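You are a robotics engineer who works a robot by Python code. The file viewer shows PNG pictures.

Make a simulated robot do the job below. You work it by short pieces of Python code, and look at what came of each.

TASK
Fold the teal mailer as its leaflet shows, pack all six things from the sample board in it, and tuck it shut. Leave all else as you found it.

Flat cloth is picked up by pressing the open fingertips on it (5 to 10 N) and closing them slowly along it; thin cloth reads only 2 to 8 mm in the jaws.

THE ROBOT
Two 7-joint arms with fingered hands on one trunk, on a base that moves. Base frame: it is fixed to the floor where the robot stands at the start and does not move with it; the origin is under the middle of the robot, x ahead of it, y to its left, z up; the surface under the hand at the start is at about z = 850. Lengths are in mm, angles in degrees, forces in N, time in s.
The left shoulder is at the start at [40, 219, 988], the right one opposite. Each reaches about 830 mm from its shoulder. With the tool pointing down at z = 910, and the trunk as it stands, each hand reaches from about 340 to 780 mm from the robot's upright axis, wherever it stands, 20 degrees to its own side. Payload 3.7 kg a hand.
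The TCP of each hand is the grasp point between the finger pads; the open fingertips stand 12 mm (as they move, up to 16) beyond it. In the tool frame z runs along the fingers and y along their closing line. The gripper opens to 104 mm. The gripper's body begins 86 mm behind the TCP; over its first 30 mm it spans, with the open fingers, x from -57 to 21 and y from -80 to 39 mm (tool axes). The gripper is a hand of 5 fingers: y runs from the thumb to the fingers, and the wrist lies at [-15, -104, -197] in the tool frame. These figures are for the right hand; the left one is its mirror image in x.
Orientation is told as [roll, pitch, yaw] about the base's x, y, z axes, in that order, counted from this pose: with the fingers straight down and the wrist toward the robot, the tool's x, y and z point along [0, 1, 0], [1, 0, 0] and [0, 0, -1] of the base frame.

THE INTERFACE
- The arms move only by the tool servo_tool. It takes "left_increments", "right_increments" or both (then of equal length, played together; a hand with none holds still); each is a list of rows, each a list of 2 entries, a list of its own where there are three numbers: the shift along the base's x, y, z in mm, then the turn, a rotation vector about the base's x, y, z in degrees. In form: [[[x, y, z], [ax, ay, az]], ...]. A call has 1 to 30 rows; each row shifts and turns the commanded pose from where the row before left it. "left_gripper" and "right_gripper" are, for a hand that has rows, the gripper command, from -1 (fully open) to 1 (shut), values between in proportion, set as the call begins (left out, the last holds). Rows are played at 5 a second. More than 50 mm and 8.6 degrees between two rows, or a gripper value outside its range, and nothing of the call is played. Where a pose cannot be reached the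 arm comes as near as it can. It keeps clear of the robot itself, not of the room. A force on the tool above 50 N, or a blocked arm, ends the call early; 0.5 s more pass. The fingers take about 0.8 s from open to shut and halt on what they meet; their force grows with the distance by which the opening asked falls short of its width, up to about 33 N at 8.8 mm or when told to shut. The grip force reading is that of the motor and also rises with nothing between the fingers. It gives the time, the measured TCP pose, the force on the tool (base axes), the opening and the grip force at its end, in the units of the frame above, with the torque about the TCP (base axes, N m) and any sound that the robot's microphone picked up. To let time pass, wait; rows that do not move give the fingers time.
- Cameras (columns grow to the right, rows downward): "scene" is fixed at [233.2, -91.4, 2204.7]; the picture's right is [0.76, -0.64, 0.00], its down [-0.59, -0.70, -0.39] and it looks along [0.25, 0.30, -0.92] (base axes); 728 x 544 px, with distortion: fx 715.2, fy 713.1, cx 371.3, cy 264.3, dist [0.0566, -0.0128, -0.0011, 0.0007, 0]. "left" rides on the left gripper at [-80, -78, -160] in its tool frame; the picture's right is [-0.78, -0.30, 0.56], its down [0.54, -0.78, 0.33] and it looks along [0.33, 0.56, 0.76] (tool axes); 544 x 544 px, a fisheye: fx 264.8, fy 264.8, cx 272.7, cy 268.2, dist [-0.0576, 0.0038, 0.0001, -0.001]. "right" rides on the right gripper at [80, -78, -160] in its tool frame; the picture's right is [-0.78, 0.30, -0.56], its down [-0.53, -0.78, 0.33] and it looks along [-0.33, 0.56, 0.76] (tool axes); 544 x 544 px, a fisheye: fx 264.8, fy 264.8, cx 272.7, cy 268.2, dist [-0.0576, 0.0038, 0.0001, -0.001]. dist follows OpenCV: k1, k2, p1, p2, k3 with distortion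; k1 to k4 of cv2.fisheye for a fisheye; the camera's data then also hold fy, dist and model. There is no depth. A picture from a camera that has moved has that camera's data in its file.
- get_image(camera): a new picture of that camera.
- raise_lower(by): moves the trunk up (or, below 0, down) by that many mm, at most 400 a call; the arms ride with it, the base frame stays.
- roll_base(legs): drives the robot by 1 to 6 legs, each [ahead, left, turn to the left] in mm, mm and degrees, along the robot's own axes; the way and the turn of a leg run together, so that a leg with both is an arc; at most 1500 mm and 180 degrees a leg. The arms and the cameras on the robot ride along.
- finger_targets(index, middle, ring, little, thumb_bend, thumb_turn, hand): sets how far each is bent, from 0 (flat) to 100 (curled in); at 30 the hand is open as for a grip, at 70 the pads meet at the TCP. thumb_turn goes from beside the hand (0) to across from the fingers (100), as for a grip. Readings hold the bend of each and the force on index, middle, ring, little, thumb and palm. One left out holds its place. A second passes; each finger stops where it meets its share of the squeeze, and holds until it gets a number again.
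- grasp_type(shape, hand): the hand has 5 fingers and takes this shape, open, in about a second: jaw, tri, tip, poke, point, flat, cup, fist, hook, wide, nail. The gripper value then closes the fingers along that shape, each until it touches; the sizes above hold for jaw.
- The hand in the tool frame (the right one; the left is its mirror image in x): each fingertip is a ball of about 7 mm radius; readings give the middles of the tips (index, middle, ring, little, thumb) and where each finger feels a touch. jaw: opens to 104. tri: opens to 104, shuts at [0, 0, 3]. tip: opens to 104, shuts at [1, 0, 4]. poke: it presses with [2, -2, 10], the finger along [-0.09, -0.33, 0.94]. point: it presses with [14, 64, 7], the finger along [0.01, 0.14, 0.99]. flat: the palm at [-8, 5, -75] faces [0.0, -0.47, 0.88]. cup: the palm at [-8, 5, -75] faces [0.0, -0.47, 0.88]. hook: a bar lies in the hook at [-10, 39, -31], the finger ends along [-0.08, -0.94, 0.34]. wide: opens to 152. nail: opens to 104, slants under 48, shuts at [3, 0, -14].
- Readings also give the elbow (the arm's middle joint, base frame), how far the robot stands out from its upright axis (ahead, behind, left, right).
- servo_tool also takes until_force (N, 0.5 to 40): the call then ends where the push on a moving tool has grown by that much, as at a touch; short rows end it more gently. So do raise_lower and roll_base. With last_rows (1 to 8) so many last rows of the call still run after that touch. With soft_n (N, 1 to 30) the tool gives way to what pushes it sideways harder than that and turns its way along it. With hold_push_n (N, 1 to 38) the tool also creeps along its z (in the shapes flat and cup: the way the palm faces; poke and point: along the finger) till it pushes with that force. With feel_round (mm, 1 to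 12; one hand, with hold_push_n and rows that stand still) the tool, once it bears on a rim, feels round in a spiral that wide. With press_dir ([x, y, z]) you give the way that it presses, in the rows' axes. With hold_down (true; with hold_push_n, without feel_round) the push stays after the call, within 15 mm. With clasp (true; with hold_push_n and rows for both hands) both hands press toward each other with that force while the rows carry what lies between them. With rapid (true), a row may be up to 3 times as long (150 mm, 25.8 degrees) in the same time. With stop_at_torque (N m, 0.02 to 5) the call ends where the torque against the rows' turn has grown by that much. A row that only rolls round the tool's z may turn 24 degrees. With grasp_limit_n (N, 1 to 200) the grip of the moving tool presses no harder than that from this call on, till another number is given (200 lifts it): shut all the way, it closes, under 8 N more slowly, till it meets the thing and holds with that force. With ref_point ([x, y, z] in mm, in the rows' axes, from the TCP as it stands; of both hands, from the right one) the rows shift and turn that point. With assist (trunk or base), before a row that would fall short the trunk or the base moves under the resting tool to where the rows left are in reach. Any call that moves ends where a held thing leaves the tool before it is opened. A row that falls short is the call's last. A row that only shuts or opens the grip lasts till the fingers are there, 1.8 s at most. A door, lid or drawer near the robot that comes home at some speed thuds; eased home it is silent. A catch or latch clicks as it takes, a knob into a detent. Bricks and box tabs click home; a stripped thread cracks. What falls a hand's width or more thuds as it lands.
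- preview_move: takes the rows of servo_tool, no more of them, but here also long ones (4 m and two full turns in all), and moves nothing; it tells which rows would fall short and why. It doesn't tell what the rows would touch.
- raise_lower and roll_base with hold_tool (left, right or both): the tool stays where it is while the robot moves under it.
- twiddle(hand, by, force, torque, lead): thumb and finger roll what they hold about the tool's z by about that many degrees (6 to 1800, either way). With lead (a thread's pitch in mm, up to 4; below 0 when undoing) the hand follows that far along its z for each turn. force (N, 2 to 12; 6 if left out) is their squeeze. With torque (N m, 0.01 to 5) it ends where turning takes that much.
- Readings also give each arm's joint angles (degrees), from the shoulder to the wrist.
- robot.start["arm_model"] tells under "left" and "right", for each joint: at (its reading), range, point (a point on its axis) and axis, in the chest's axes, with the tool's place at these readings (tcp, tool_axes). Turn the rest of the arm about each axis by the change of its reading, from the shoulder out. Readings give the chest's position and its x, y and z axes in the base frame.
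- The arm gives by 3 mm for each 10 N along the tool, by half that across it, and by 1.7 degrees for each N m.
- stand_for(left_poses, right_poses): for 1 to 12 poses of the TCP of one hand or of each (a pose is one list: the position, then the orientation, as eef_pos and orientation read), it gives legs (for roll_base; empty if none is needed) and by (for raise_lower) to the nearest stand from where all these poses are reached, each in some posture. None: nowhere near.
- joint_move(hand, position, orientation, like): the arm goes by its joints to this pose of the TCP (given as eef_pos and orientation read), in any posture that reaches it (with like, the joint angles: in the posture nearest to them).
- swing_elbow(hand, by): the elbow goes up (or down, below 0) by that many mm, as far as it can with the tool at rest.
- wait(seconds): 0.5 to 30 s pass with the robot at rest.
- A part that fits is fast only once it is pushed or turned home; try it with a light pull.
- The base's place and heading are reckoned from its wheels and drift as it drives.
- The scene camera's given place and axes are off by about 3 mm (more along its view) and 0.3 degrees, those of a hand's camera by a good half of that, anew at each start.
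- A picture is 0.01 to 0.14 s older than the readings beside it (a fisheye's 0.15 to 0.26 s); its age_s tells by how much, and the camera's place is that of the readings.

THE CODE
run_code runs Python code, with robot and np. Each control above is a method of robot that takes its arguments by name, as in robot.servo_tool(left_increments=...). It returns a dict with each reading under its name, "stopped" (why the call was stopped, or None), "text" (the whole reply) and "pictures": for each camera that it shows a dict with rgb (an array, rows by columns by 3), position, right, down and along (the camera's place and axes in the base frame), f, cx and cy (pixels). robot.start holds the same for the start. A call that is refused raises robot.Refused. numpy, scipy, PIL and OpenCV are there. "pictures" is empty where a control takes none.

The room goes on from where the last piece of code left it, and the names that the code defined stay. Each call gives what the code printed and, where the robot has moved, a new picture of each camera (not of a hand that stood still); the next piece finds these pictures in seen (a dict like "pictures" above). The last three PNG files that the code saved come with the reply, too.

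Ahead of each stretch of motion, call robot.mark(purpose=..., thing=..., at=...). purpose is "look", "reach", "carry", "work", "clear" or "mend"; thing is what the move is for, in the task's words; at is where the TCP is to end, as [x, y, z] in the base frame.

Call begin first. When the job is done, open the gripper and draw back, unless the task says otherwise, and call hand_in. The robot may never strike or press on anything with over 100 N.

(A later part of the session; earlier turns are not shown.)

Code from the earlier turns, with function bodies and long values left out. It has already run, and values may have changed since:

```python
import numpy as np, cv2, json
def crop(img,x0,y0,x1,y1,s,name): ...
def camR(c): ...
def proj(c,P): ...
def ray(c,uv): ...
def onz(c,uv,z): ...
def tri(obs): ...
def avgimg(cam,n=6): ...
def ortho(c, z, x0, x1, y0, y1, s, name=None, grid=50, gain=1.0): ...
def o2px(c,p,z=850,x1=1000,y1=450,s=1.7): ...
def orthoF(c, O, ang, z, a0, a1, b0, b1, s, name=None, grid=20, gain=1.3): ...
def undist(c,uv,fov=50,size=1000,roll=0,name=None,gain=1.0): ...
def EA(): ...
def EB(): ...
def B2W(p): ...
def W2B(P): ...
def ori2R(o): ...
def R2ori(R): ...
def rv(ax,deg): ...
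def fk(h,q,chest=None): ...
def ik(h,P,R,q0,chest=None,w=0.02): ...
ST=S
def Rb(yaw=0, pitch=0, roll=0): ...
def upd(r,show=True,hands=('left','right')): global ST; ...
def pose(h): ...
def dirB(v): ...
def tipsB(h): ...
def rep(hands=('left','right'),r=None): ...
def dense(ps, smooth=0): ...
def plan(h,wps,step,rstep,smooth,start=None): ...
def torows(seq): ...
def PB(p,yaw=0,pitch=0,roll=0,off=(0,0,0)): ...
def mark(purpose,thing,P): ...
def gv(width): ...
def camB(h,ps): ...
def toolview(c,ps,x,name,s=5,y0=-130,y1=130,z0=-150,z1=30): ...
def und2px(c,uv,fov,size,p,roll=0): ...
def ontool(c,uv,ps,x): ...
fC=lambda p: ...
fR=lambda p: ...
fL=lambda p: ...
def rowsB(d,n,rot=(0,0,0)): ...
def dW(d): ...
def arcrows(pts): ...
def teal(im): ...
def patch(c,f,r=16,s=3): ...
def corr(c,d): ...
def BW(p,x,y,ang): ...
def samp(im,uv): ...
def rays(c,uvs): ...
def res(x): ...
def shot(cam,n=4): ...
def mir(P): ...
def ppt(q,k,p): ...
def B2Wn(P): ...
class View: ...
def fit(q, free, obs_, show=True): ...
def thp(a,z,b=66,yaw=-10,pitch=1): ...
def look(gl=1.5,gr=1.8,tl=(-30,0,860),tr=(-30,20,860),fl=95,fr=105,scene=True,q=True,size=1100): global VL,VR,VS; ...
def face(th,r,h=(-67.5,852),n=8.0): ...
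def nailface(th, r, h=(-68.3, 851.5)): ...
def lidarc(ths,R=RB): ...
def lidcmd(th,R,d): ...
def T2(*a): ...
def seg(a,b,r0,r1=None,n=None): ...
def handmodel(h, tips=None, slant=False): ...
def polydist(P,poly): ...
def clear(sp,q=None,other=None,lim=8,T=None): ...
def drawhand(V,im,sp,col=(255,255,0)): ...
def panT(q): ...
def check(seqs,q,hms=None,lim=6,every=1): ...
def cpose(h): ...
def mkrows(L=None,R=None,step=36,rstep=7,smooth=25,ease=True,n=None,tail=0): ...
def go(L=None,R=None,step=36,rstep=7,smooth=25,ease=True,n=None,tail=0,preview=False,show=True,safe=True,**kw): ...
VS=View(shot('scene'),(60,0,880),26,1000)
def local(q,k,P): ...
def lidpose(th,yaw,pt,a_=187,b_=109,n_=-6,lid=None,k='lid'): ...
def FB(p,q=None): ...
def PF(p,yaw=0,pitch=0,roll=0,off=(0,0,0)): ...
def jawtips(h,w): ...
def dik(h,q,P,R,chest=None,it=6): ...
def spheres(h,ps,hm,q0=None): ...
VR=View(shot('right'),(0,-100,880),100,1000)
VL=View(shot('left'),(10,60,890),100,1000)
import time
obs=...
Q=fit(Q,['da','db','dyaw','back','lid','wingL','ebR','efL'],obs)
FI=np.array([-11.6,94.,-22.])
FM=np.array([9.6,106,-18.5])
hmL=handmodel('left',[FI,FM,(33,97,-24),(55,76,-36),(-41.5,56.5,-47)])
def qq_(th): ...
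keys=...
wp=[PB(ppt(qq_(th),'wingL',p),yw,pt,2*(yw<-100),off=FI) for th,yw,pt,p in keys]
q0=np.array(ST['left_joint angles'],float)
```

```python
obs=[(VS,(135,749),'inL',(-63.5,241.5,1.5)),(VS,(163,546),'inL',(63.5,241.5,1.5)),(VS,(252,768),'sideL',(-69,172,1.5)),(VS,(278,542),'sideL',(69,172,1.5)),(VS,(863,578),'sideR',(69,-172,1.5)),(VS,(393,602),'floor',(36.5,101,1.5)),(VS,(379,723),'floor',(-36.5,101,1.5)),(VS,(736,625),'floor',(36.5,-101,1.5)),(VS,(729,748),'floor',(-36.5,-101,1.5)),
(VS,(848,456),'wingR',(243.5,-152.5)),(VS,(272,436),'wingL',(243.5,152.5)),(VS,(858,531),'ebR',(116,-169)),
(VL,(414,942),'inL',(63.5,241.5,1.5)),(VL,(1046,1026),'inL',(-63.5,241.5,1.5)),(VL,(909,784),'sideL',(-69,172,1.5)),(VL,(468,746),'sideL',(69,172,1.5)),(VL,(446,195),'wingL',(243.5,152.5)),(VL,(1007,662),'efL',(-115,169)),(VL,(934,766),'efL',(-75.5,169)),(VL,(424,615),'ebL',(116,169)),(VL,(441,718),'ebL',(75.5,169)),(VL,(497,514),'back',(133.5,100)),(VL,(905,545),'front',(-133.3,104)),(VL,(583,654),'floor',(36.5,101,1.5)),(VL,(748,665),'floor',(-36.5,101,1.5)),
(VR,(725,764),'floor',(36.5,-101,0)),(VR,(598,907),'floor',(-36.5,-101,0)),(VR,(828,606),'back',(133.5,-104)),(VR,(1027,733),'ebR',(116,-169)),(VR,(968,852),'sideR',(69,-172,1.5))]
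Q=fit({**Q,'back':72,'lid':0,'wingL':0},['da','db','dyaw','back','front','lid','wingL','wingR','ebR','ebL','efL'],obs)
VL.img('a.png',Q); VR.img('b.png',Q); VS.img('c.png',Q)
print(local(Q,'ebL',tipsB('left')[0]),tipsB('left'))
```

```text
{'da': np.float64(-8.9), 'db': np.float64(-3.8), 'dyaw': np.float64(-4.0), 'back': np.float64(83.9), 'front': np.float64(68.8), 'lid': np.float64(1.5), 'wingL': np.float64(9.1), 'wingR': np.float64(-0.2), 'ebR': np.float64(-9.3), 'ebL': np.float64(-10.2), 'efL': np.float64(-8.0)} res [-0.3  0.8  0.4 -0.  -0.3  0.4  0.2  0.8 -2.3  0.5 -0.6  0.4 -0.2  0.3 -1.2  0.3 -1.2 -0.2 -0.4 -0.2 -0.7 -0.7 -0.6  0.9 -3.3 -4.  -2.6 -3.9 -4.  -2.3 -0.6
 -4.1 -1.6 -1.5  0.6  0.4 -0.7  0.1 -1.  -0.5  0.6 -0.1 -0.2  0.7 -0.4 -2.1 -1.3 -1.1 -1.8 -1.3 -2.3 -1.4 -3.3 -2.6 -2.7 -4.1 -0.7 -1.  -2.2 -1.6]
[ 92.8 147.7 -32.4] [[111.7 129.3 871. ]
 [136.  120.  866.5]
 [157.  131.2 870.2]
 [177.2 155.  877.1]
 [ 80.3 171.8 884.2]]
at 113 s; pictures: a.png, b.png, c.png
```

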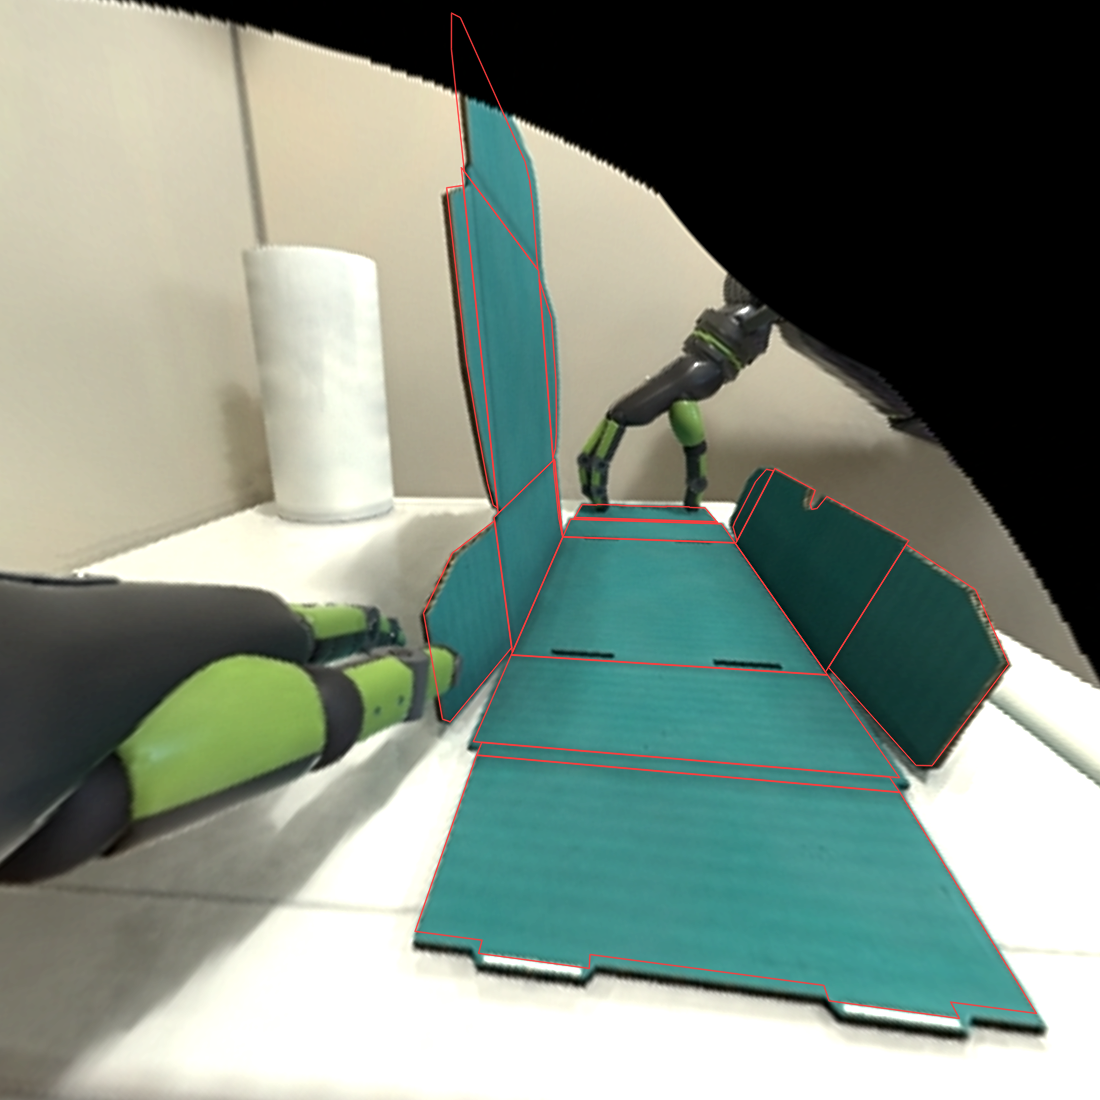

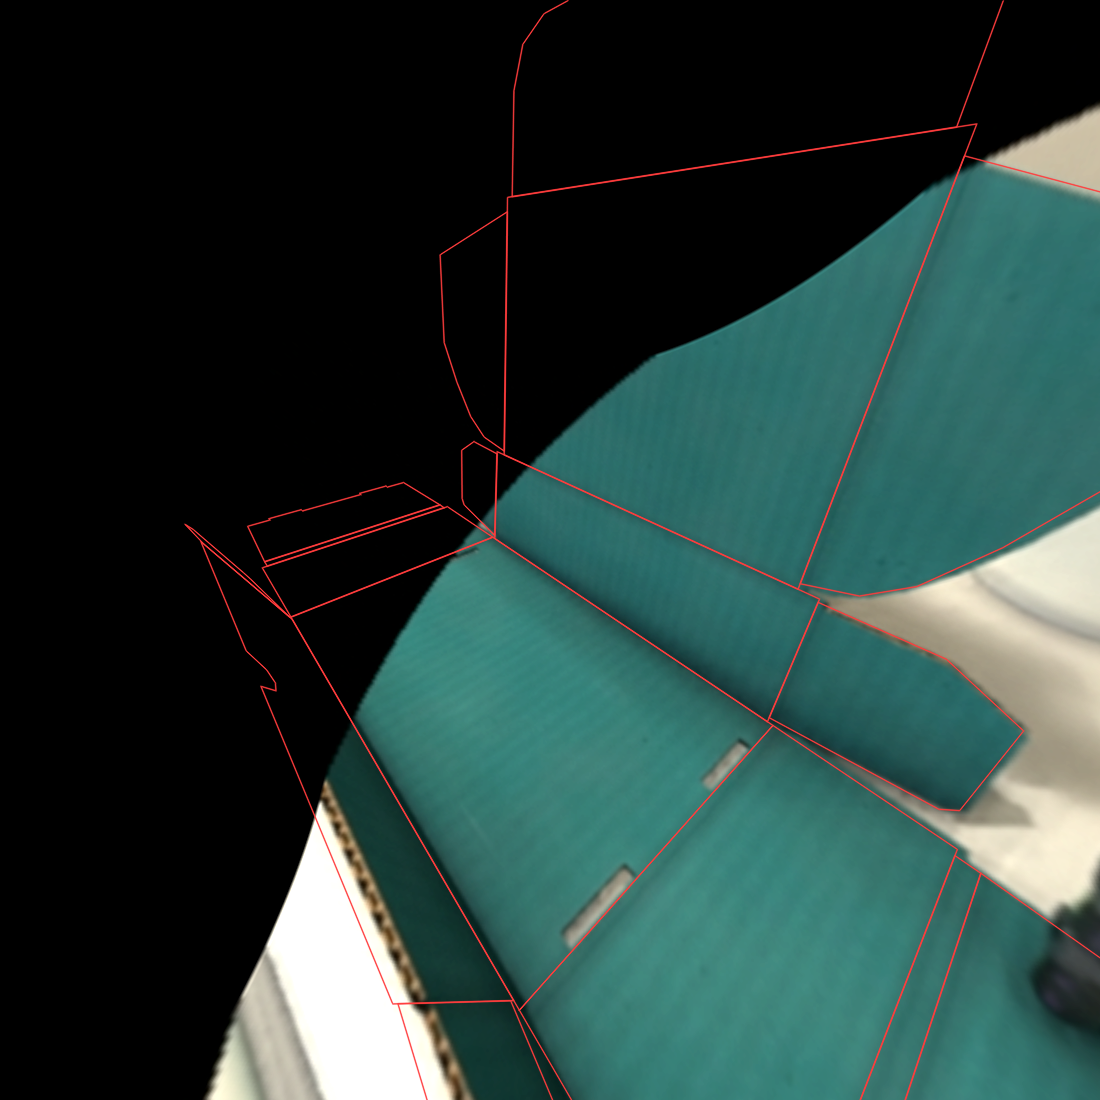

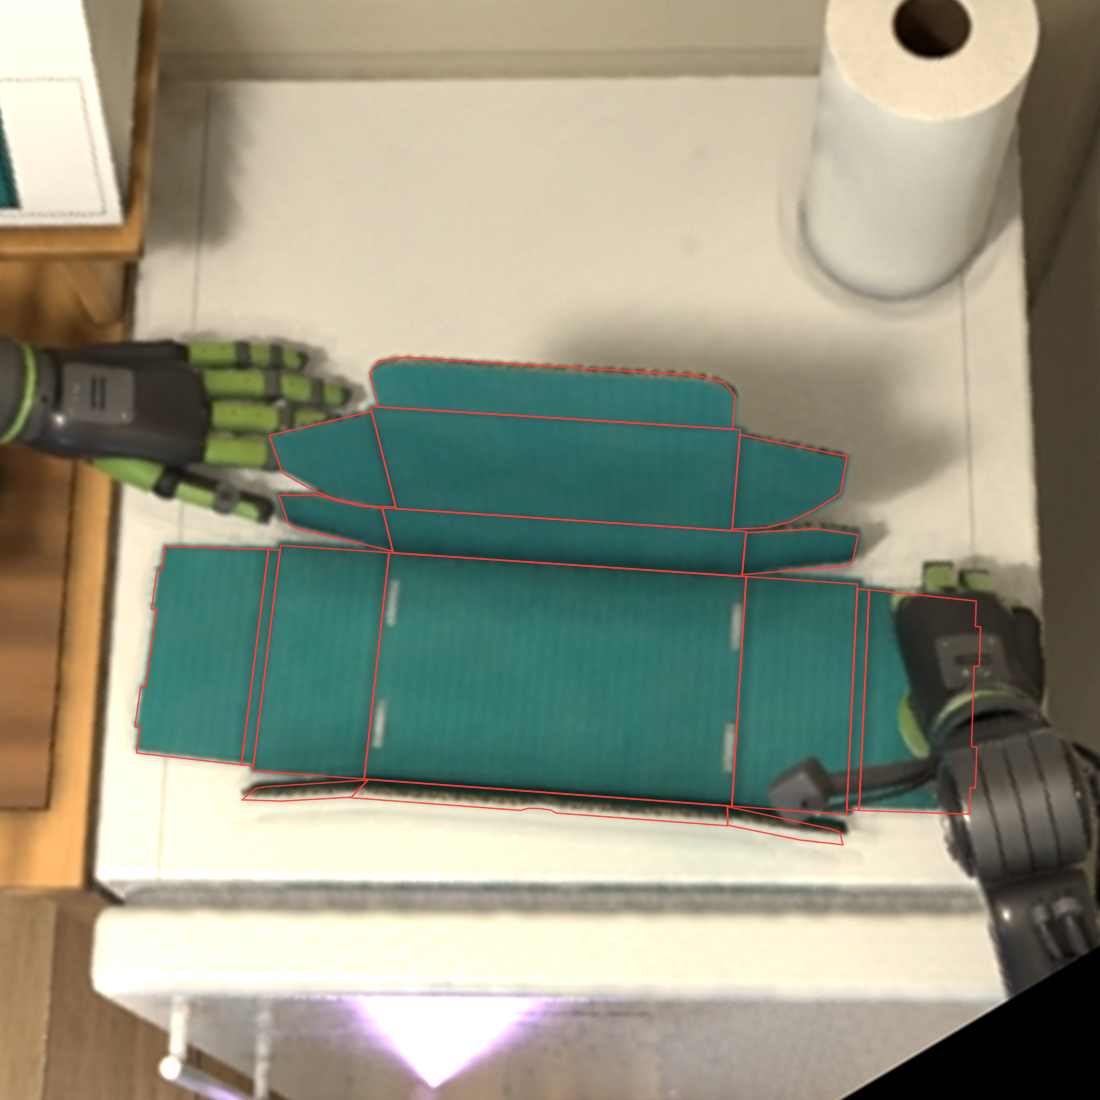

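```python
TF=np.array([FI,FM,(33,97,-24),(55,76,-36)])
def earpose(k,psi,yaw,pitch,s=45,h=26,tips=TF,ref=None,gap=8.5,roll=0,q=None):
    q={**(q or Q),k:psi}; sa=1 if k[1]=='b' else -1; sb=1 if k[2]=='L' else -1
    ref=tips[:2].mean(0) if ref is None else ref
    P,R=PB(ppt(q,k,(sa*(69+h),sb*(104+s),-gap)),yaw+q['dyaw'],pitch,roll,off=ref)
    loc=np.array([local(q,k,W2B(P+R@t)) for t in tips]); ok=(abs(loc[:,1])<171)&(abs(loc[:,1])>100)
    d=loc[ok,2].max()+gap
    return (P-d*np.array(dW(panT(q)[k][0][:,2])),R)
keys=[(-8,-84,-10,36),(15,-80,-6,37),(40,-74,-1,38),(65,-66,4,39),(90,-56,9,41),(115,-46,13,44),(135,-38,15,48),(153,-32,16,52)]
wp=[earpose('ebL',p,y,pt,s=s_) for p,y,pt,s_ in keys]
q0=np.array(ST['left_joint angles'],float); spR=spheres('right',pose('right'),handmodel('right'),np.array(ST['right_joint angles'],float))
for (p,*_),w in zip(keys,wp):
    qq={**Q,'ebL':p}
    print(p,W2B(w[0]),[local(qq,'ebL',W2B(w[0]+w[1]@t)).round().tolist() for t in TF[:3]],clear(spheres('left',w,hmL,q0),qq,spR,lim=9),q0.round())
s=go(L=wp,step=16,rstep=5,smooth=8,preview=True)
```

```text
-8 [ 94.8 220.9 837.4] [[94.0, 143.0, -8.0], [96.0, 137.0, -32.0], [102.0, 152.0, -52.0]] index/ebL:-9 indextip/ebL:-1 [ 60.  48. -50.  55. 110. -75. -74.]
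15 [ 71.9 231.7 845.9] [[95.0, 148.0, -9.0], [95.0, 134.0, -29.0], [102.0, 142.0, -52.0]] index/ebL:-3 indextip/ebL:-1 [ 57.  55. -51.  69. 107. -71. -63.]
40 [ 40.7 232.6 856.7] [[95.0, 152.0, -9.0], [95.0, 132.0, -23.0], [102.0, 131.0, -48.0]] index/ebL:0 indextip/ebL:0 [ 56.  62. -54.  84. 101. -66. -46.]
65 [  8.5 220.4 867.3] [[96.0, 155.0, -9.0], [94.0, 131.0, -17.0], [102.0, 123.0, -40.0]] index/ebL:1 indextip/ebL:0 middletip/ebL:8 [ 58.  65. -57.  97.  91. -65. -25.]
90 [-20.2 196.3 877.3] [[96.0, 157.0, -9.0], [94.0, 133.0, -11.0], [102.0, 119.0, -31.0]] index/ebL:1 indextip/ebL:0 middle/ebL:7 middletip/ebL:2 [ 62.  64. -60. 106.  81. -70.  -2.]
115 [-39.4 167.5 884.8] [[97.0, 160.0, -12.0], [93.0, 136.0, -9.0], [102.0, 117.0, -24.0]] index/ebL:5 indextip/ebL:4 middle/ebL:6 middletip/ebL:0 [ 66.  58. -62. 110.  73. -77.  18.]
135 [-49.4 141.9 888.2] [[97.0, 163.0, -17.0], [93.0, 141.0, -8.0], [101.0, 119.0, -19.0]] indextip/ebL:8 middle/ebL:6 middletip/ebL:0 [ 68.  53. -64. 111.  69. -83.  31.]
153 [-51.1 118.6 889.4] [[97.0, 166.0, -21.0], [93.0, 146.0, -8.0], [101.0, 122.0, -14.0]] middle/ebL:6 middletip/ebL:0 ringtip/ebL:6 [ 69.  48. -65. 109.  66. -87.  40.]
17 rows; every row is in reach
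at 113 s; pictures: scene
```

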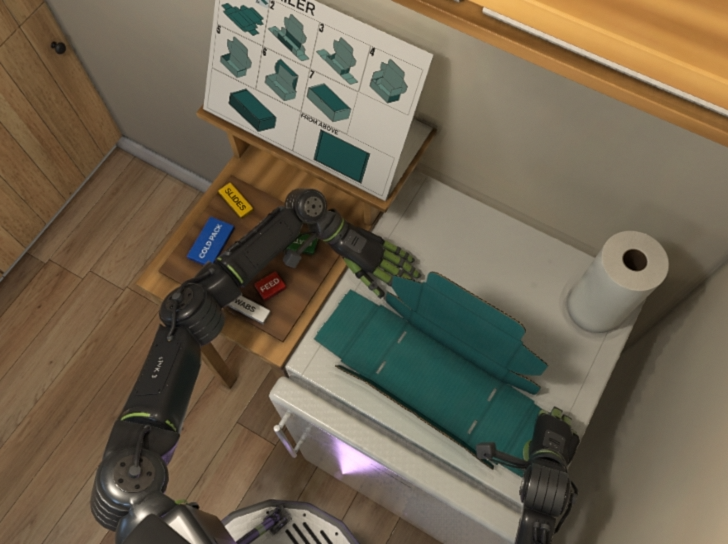

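```python
mark('work','back left ear of the mailer',wp[-1])
r=go(L=wp,step=14,rstep=5,smooth=8,tail=3)
time.sleep(0.3)
look(tl=(30,80,890),tr=(30,0,900),fl=80,fr=100,q=False)
```

```text
t 118.1 stopped: None
   | left_mean force: [-0.5, 0.16, -0.01]
   | left_touch: [-, [15.5, 117.5, -24.0], -, -, -]
   | right_mean force: [-0.09, -0.41, 25.88]
   | right_touch: [[9.3, 46.3, 11.3], [-9.4, 44.7, 10.7], -, -, [2.7, -50.8, 11.7]]
   | left joints allow a turn about the tool's z of: [150.0, -160.0]
  left tcpB [-50.8 117.4 892.9] rpyB [ -0.1  15.9 -35.9] F [0.4 0.2 0.5] w 96.2 ff [0.1, 0.6, 0.0, 0.0, 0.1, 0.1] elbowB [-160.   427.8 1050.6]
at 118 s; pictures: scene, left, a.png, b.png, c.png
```

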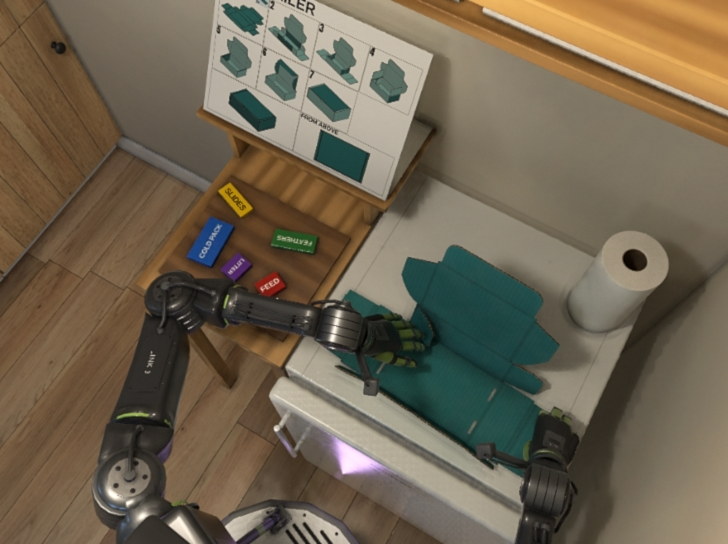

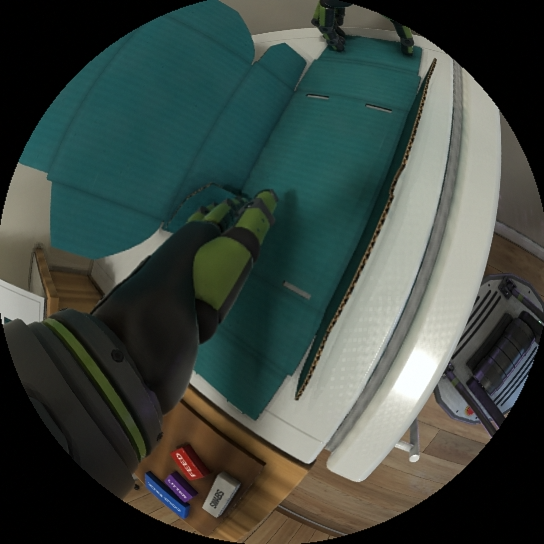

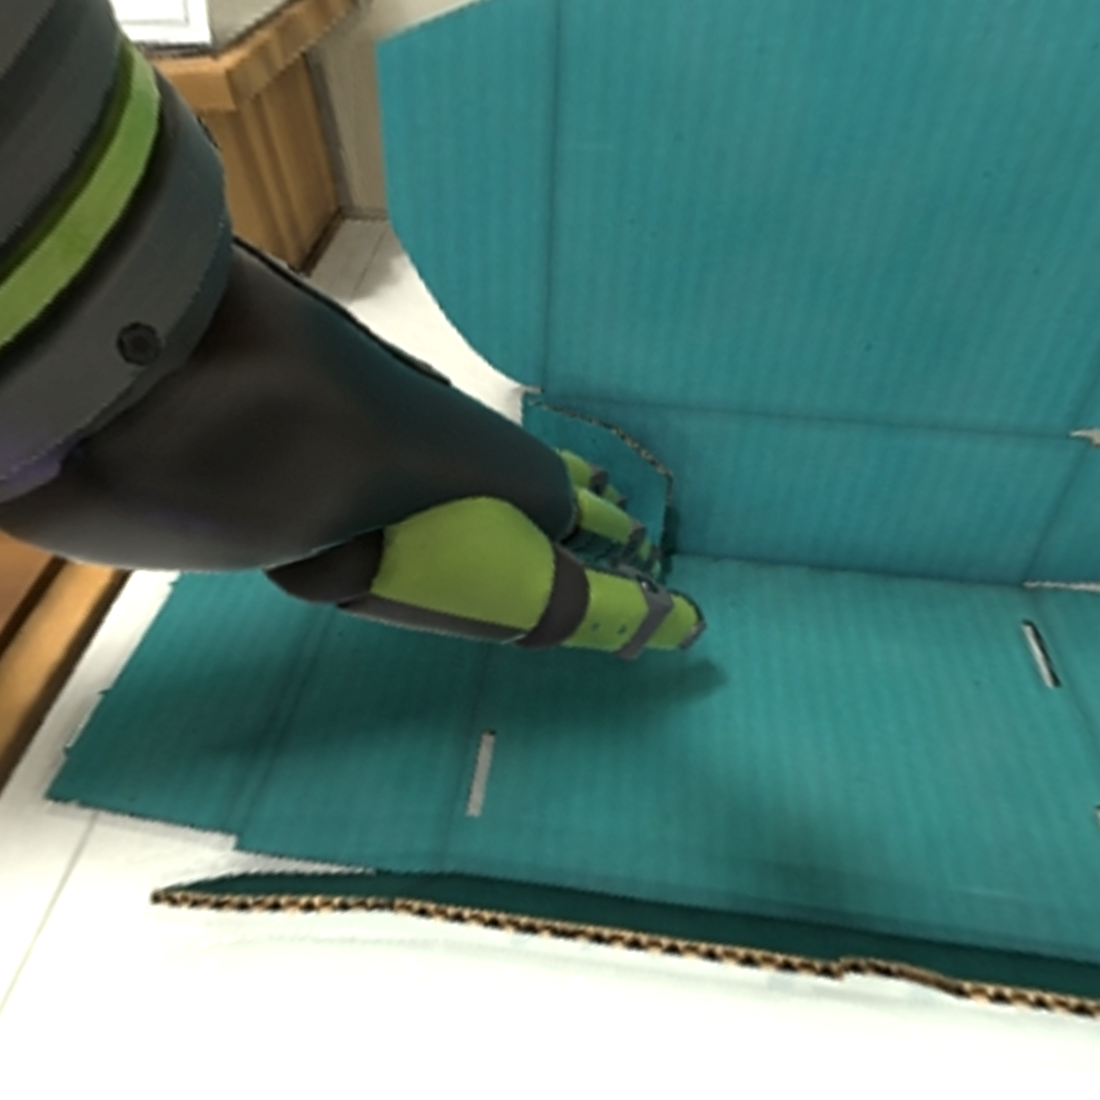

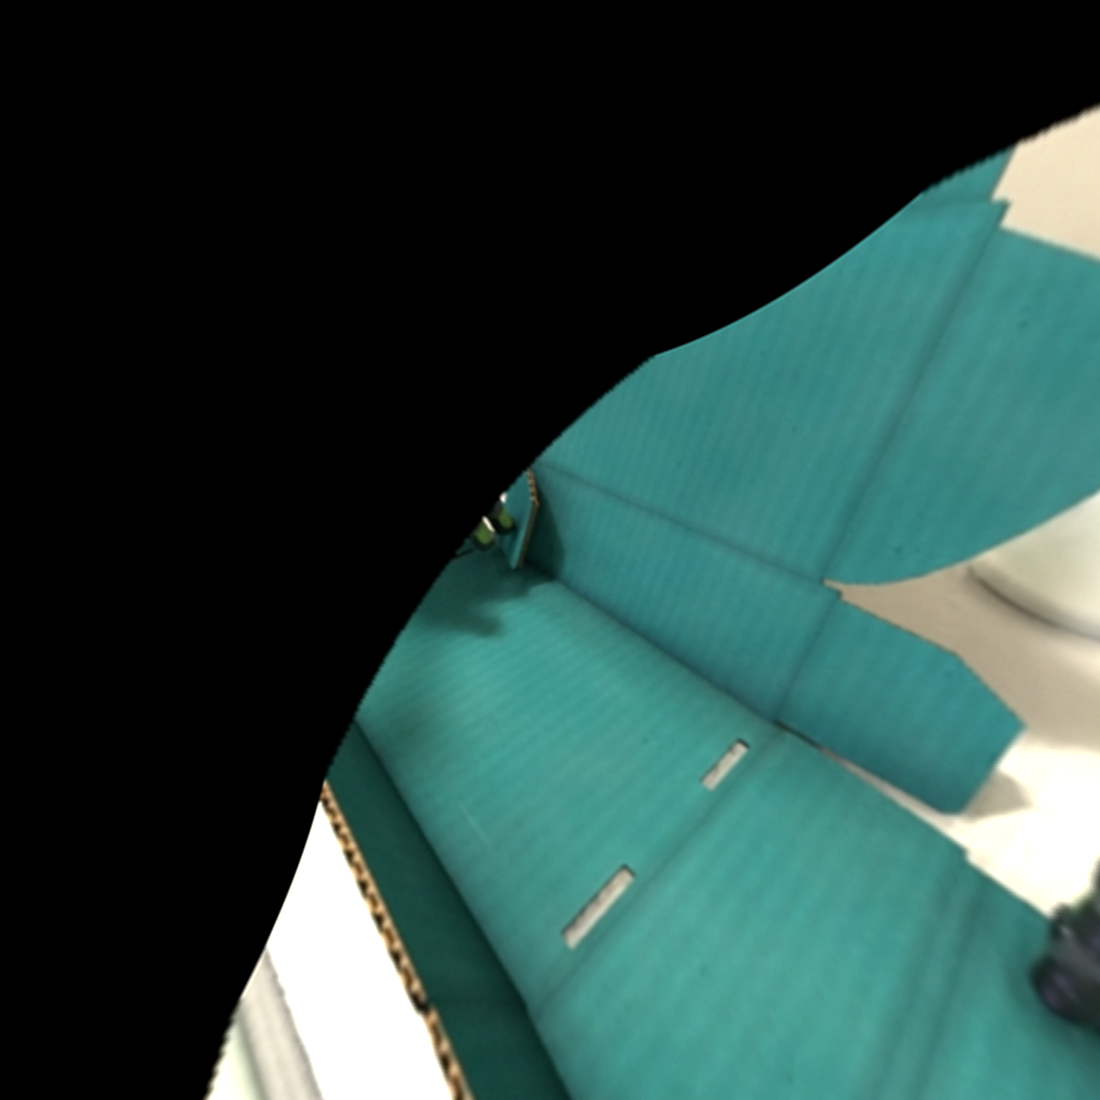

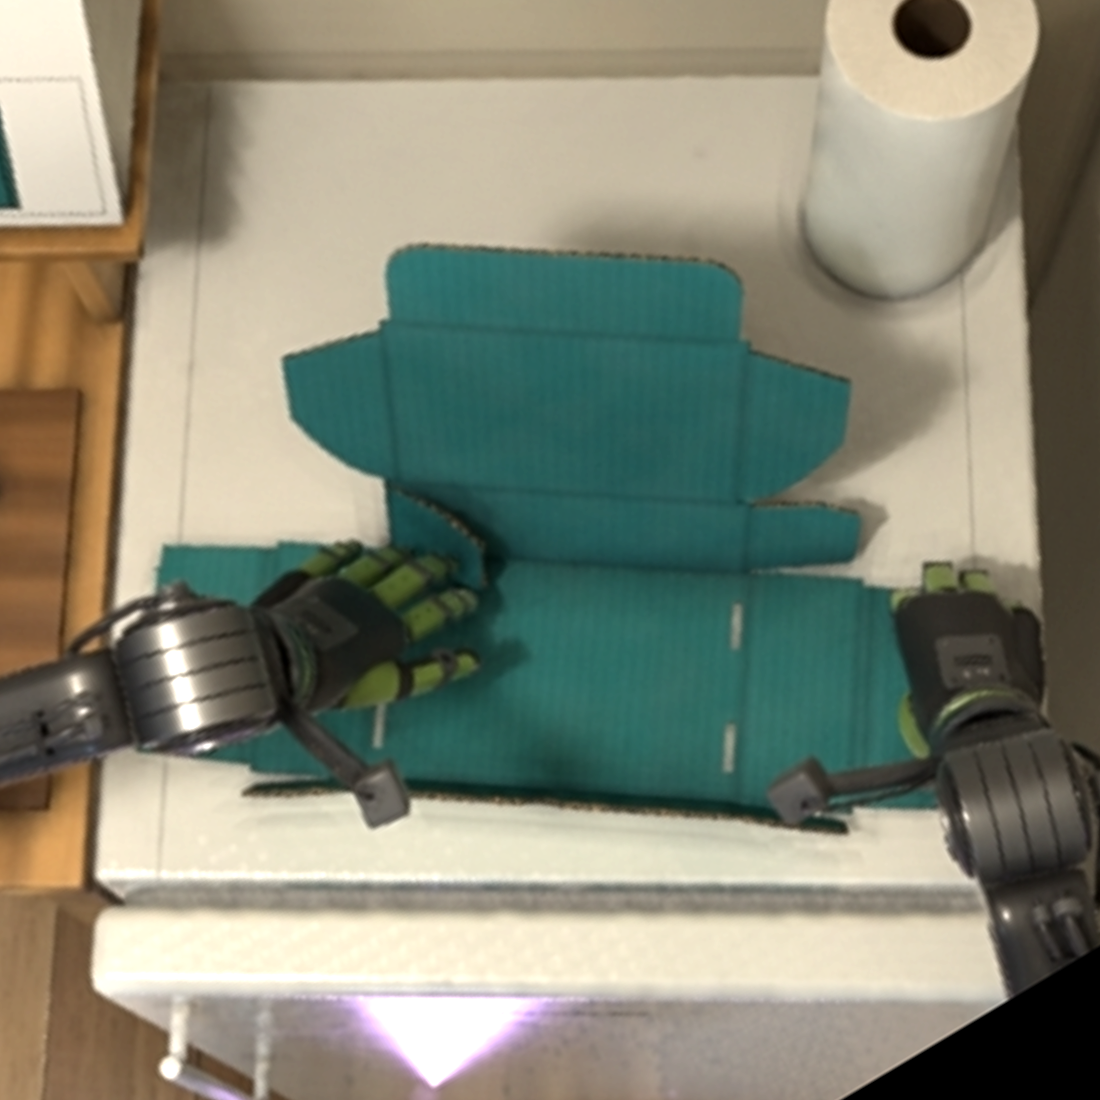

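```python
obs=[(VS,(163,546),'inL',(63.5,241.5,1.5)),(VS,(278,542),'sideL',(69,172,1.5)),(VS,(863,578),'sideR',(69,-172,1.5)),(VS,(736,625),'floor',(36.5,-101,1.5)),(VS,(729,748),'floor',(-36.5,-101,1.5)),
(VS,(850,380),'wingR',(243.5,-152.5)),(VS,(283,357),'wingL',(243.5,152.5)),(VS,(858,513),'ebR',(116,-169)),(VS,(385,480),'back',(133.5,104)),(VS,(486,548),'ebL',(116,169)),
(VL,(47,797),'inL',(-63.5,241.5,1.5)),(VL,(234,848),'sideL',(-69,172,1.5)),(VL,(378,42),'wingL',(243.5,152.5)),(VL,(153,897),'efL',(-115,169)),(VL,(671,476),'ebL',(116,169)),(VL,(618,432),'ebL',(129.5,144)),(VL,(523,394),'back',(133.5,104)),(VL,(395,906),'front',(-133.3,104)),(VL,(481,773),'floor',(-36.5,101,0)),(VL,(1041,654),'floor',(36.5,-101,0)),
(VR,(725,764),'floor',(36.5,-101,0)),(VR,(598,907),'floor',(-36.5,-101,0)),(VR,(841,597),'back',(133.5,-104)),(VR,(1025,725),'ebR',(116,-169)),(VR,(968,852),'sideR',(69,-172,1.5)),(VR,(537,503),'ebL',(116,169)),(VR,(520,566),'ebL',(75.5,169))]
Q=fit({**Q,'ebL':140},['da','db','dyaw','back','front','lid','wingL','wingR','ebR','ebL','efL'],obs)
VL.img('a.png',Q)
print([local(Q,'ebL',t) for t in tipsB('left')])
```

```text
{'da': np.float64(-8.7), 'db': np.float64(-5.1), 'dyaw': np.float64(-4.1), 'back': np.float64(69.3), 'front': np.float64(71.4), 'lid': np.float64(4.4), 'wingL': np.float64(-0.8), 'wingR': np.float64(-9.5), 'ebR': np.float64(-11.1), 'ebL': np.float64(155.1), 'efL': np.float64(-7.6)} res [ 1.1  0.1  0.8  1.  -1.7  0.8 -0.6  0.6 -0.6  0.1  0.1  0.   0.   0.1 -0.   1.2  0.3  1.1  0.1 -0.7  0.2  0.6 -0.2 -1.7 -1.3 -0.6  0.1 -0.4  1.1 -1.8 -2.1
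 -0.7  0.9 -1.7  0.7 -1.4  0.9 -0.7  0.5  0.5 -0.9 -0.6 -1.7 -1.7 -0.6 -2.9  0.2 -1.2 -1.  -1.  -0.5 -0.1 -1.   0.5]
[array([ 91.1, 169.4, -28. ]), array([ 94.4, 147. , -13. ]), array([ 98.7, 124.9, -23.2]), array([113.3, 103.9, -42.4]), array([106.2, 197.7, -72. ])]
at 118 s; pictures: a.png
```

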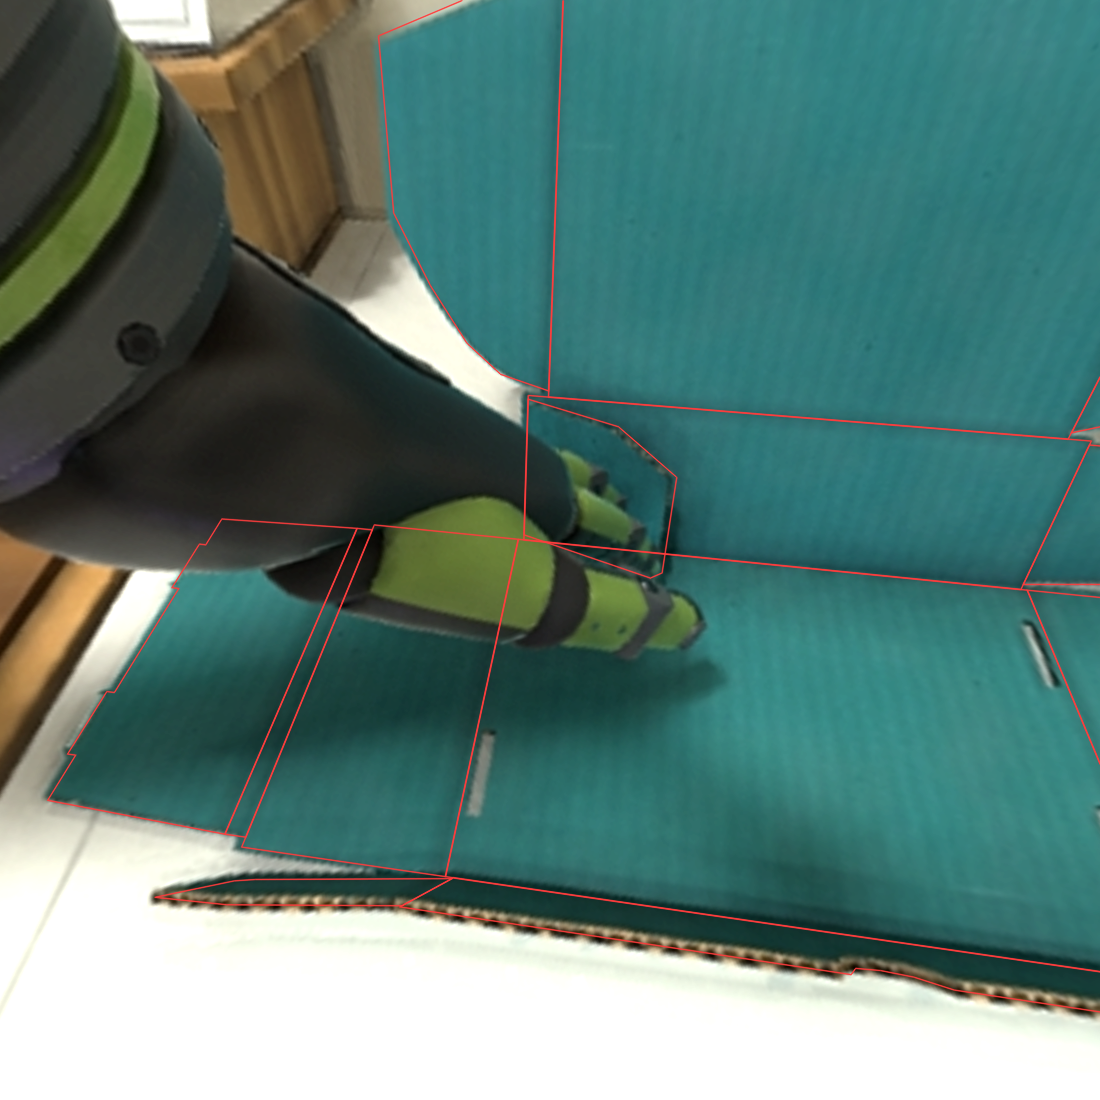

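```python
THU=np.array([0,-60.,2]); hmJ=handmodel('left',jawtips('left',104))
Qe={**Q,'back':78,'ebL':88}
keysF=[(-20,-35,-22),(10,-38,-22),(40,-45,-22),(70,-55,-24),(100,-68,-25),(125,-80,-25),(152,-90,-25)]
wpF=[earpose('efL',p,y,pt,s=48,h=28,tips=THU[None],ref=THU,q=Qe) for p,y,pt in keysF]
q0=np.array(ST['left_joint angles'],float)
for (p,*_),w in zip(keysF,wpF):
    qq={**Qe,'efL':max(p,-8)}
    print(p,W2B(w[0]),clear(spheres('left',w,hmJ,q0),qq,spR,lim=12),q0.round(),W2B(fk('left',q0)[2][3]))
pre=(wpF[0][0]+np.array(dW((0,0,62))),wpF[0][1])
rel=[earpose('ebL',130,-36,14,s=50,h=30,gap=13,q={**Q,'back':74}),earpose('ebL',105,-36,8,s=48,h=48,gap=13,q={**Q,'back':78}),PB((-20,135,955),-38,-6,off=FM),pre]
s=go(L=rel,step=25,rstep=6,smooth=15,preview=True)
check(s,Qe,{'left':hmL},lim=8)
print(clear(spheres('left',pre,hmJ,q0),Qe,spR,lim=20),W2B(pre[0]+pre[1]@FM))
```

```text
-20 [-56.6 113.3 894.6] ring/ebL:10 ringtip/ebL:3 thumb/efL:5 thumbtip/fridge:12 thumbtip/efL:10 [ 49.  67. -63. 134.  24. -53.  59.] [-236.8  520.2 1031.2]
10 [-35.  116.  902.4] middletip/ebL:7 ring/ebL:10 ringtip/ebL:2 thumb/efL:-3 thumbtip/efL:0 [ 53.  68. -63. 129.  32. -47.  52.] [-235.6  522.6 1041.2]
40 [-17.2 103.2 910.1] thumb/efL:0 thumbtip/efL:0 [ 58.  66. -66. 122.  45. -40.  38.] [-225.1  515.  1047.6]
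70 [ -9.7  79.4 917.7] thumb/efL:2 thumbtip/efL:0 [ 64.  64. -70. 115.  62. -32.  19.] [-211.9  503.3 1053.5]
100 [-16.5  50.  920.8] thumb/efL:3 thumbtip/efL:0 [ 70.  60. -76. 107.  91. -28. -13.] [-193.4  483.7 1060.8]
125 [-33.3  27.4 919.3] thumb/efL:3 thumbtip/efL:-1 [ 70.  55. -75. 102. 110. -34. -36.] [-179.6  462.4 1054.8]
152 [-57.2  10.4 914.8] thumb/efL:3 thumbtip/efL:-1 [ 68.  51. -73.  98. 118. -41. -48.] [-171.2  443.9 1043.4]
10 rows; every row is in reach
1 left middle/ebL:1 ring/ebL:-9 ringtip/ebL:-8
2 left middle/ebL:-10 middletip/ebL:-2 ringtip/ebL:7
3 left index/ebL:8 indextip/ebL:0 middle/ebL:3 middletip/ebL:-1
thumbtip/efL:17 REACH/:56 [  20.4   63.2 1013.4]
at 118 s; pictures: scene
```

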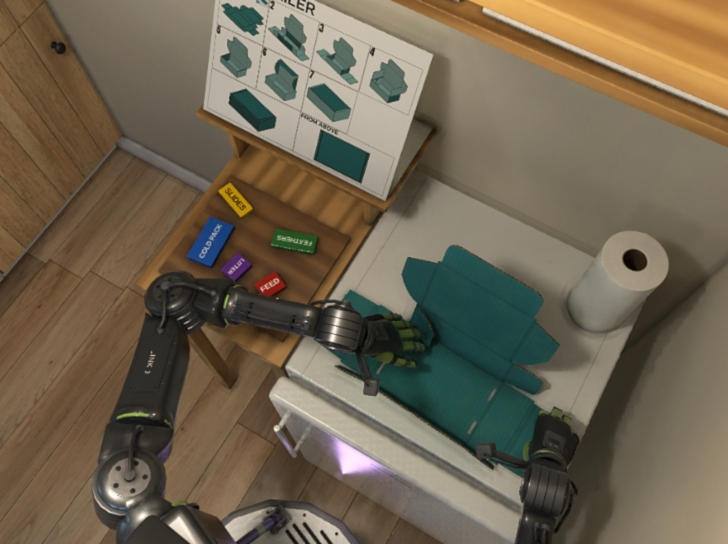

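```python
keysF=[(-24,-40,-26),(10,-42,-25),(40,-48,-24),(70,-57,-24),(100,-69,-25),(125,-80,-25),(153,-90,-25)]
wpF=[earpose('efL',p,y,pt,s=49,h=29,tips=THU[None],ref=THU,q=Qe) for p,y,pt in keysF]
pre=(wpF[0][0]+np.array(dW((0,0,60))),wpF[0][1]); rel[-1]=pre
mark('reach','front left ear of the mailer',wpF[0])
r=go(L=rel,step=25,rstep=7,smooth=15,show=False)
r=upd(robot.grasp_type(shape='jaw',hand='left'),hands=('left',))
print(ST['left_fingertips'])
time.sleep(0.2)
look(tl=(0,100,880),tr=(30,0,900),fl=85,fr=100,q=False)
```

```text
t 121.4 stopped: None
   | right_touch: [[9.3, 46.3, 11.1], [-9.0, 44.7, 11.0], -, -, [3.6, -51.0, 11.0]]
  left tcpB [-64.3 109.7 954.5] rpyB [ -0.2 -26.  -44. ] F [0.5 0.  0.4] w 99.8 ff [0.0, 0.0, 0.0, 0.1, 0.0, 0.1] elbowB [-239.7  529.6 1060.5]
[[-6.2, 59.8, 1.9], [10.7, 60.3, 3.2], [28.4, 64.1, -1.6], [43.9, 58.8, -21.2], [-7.9, -52.3, 4.4]]
at 121 s; pictures: scene, left, a.png, b.png, c.png
```

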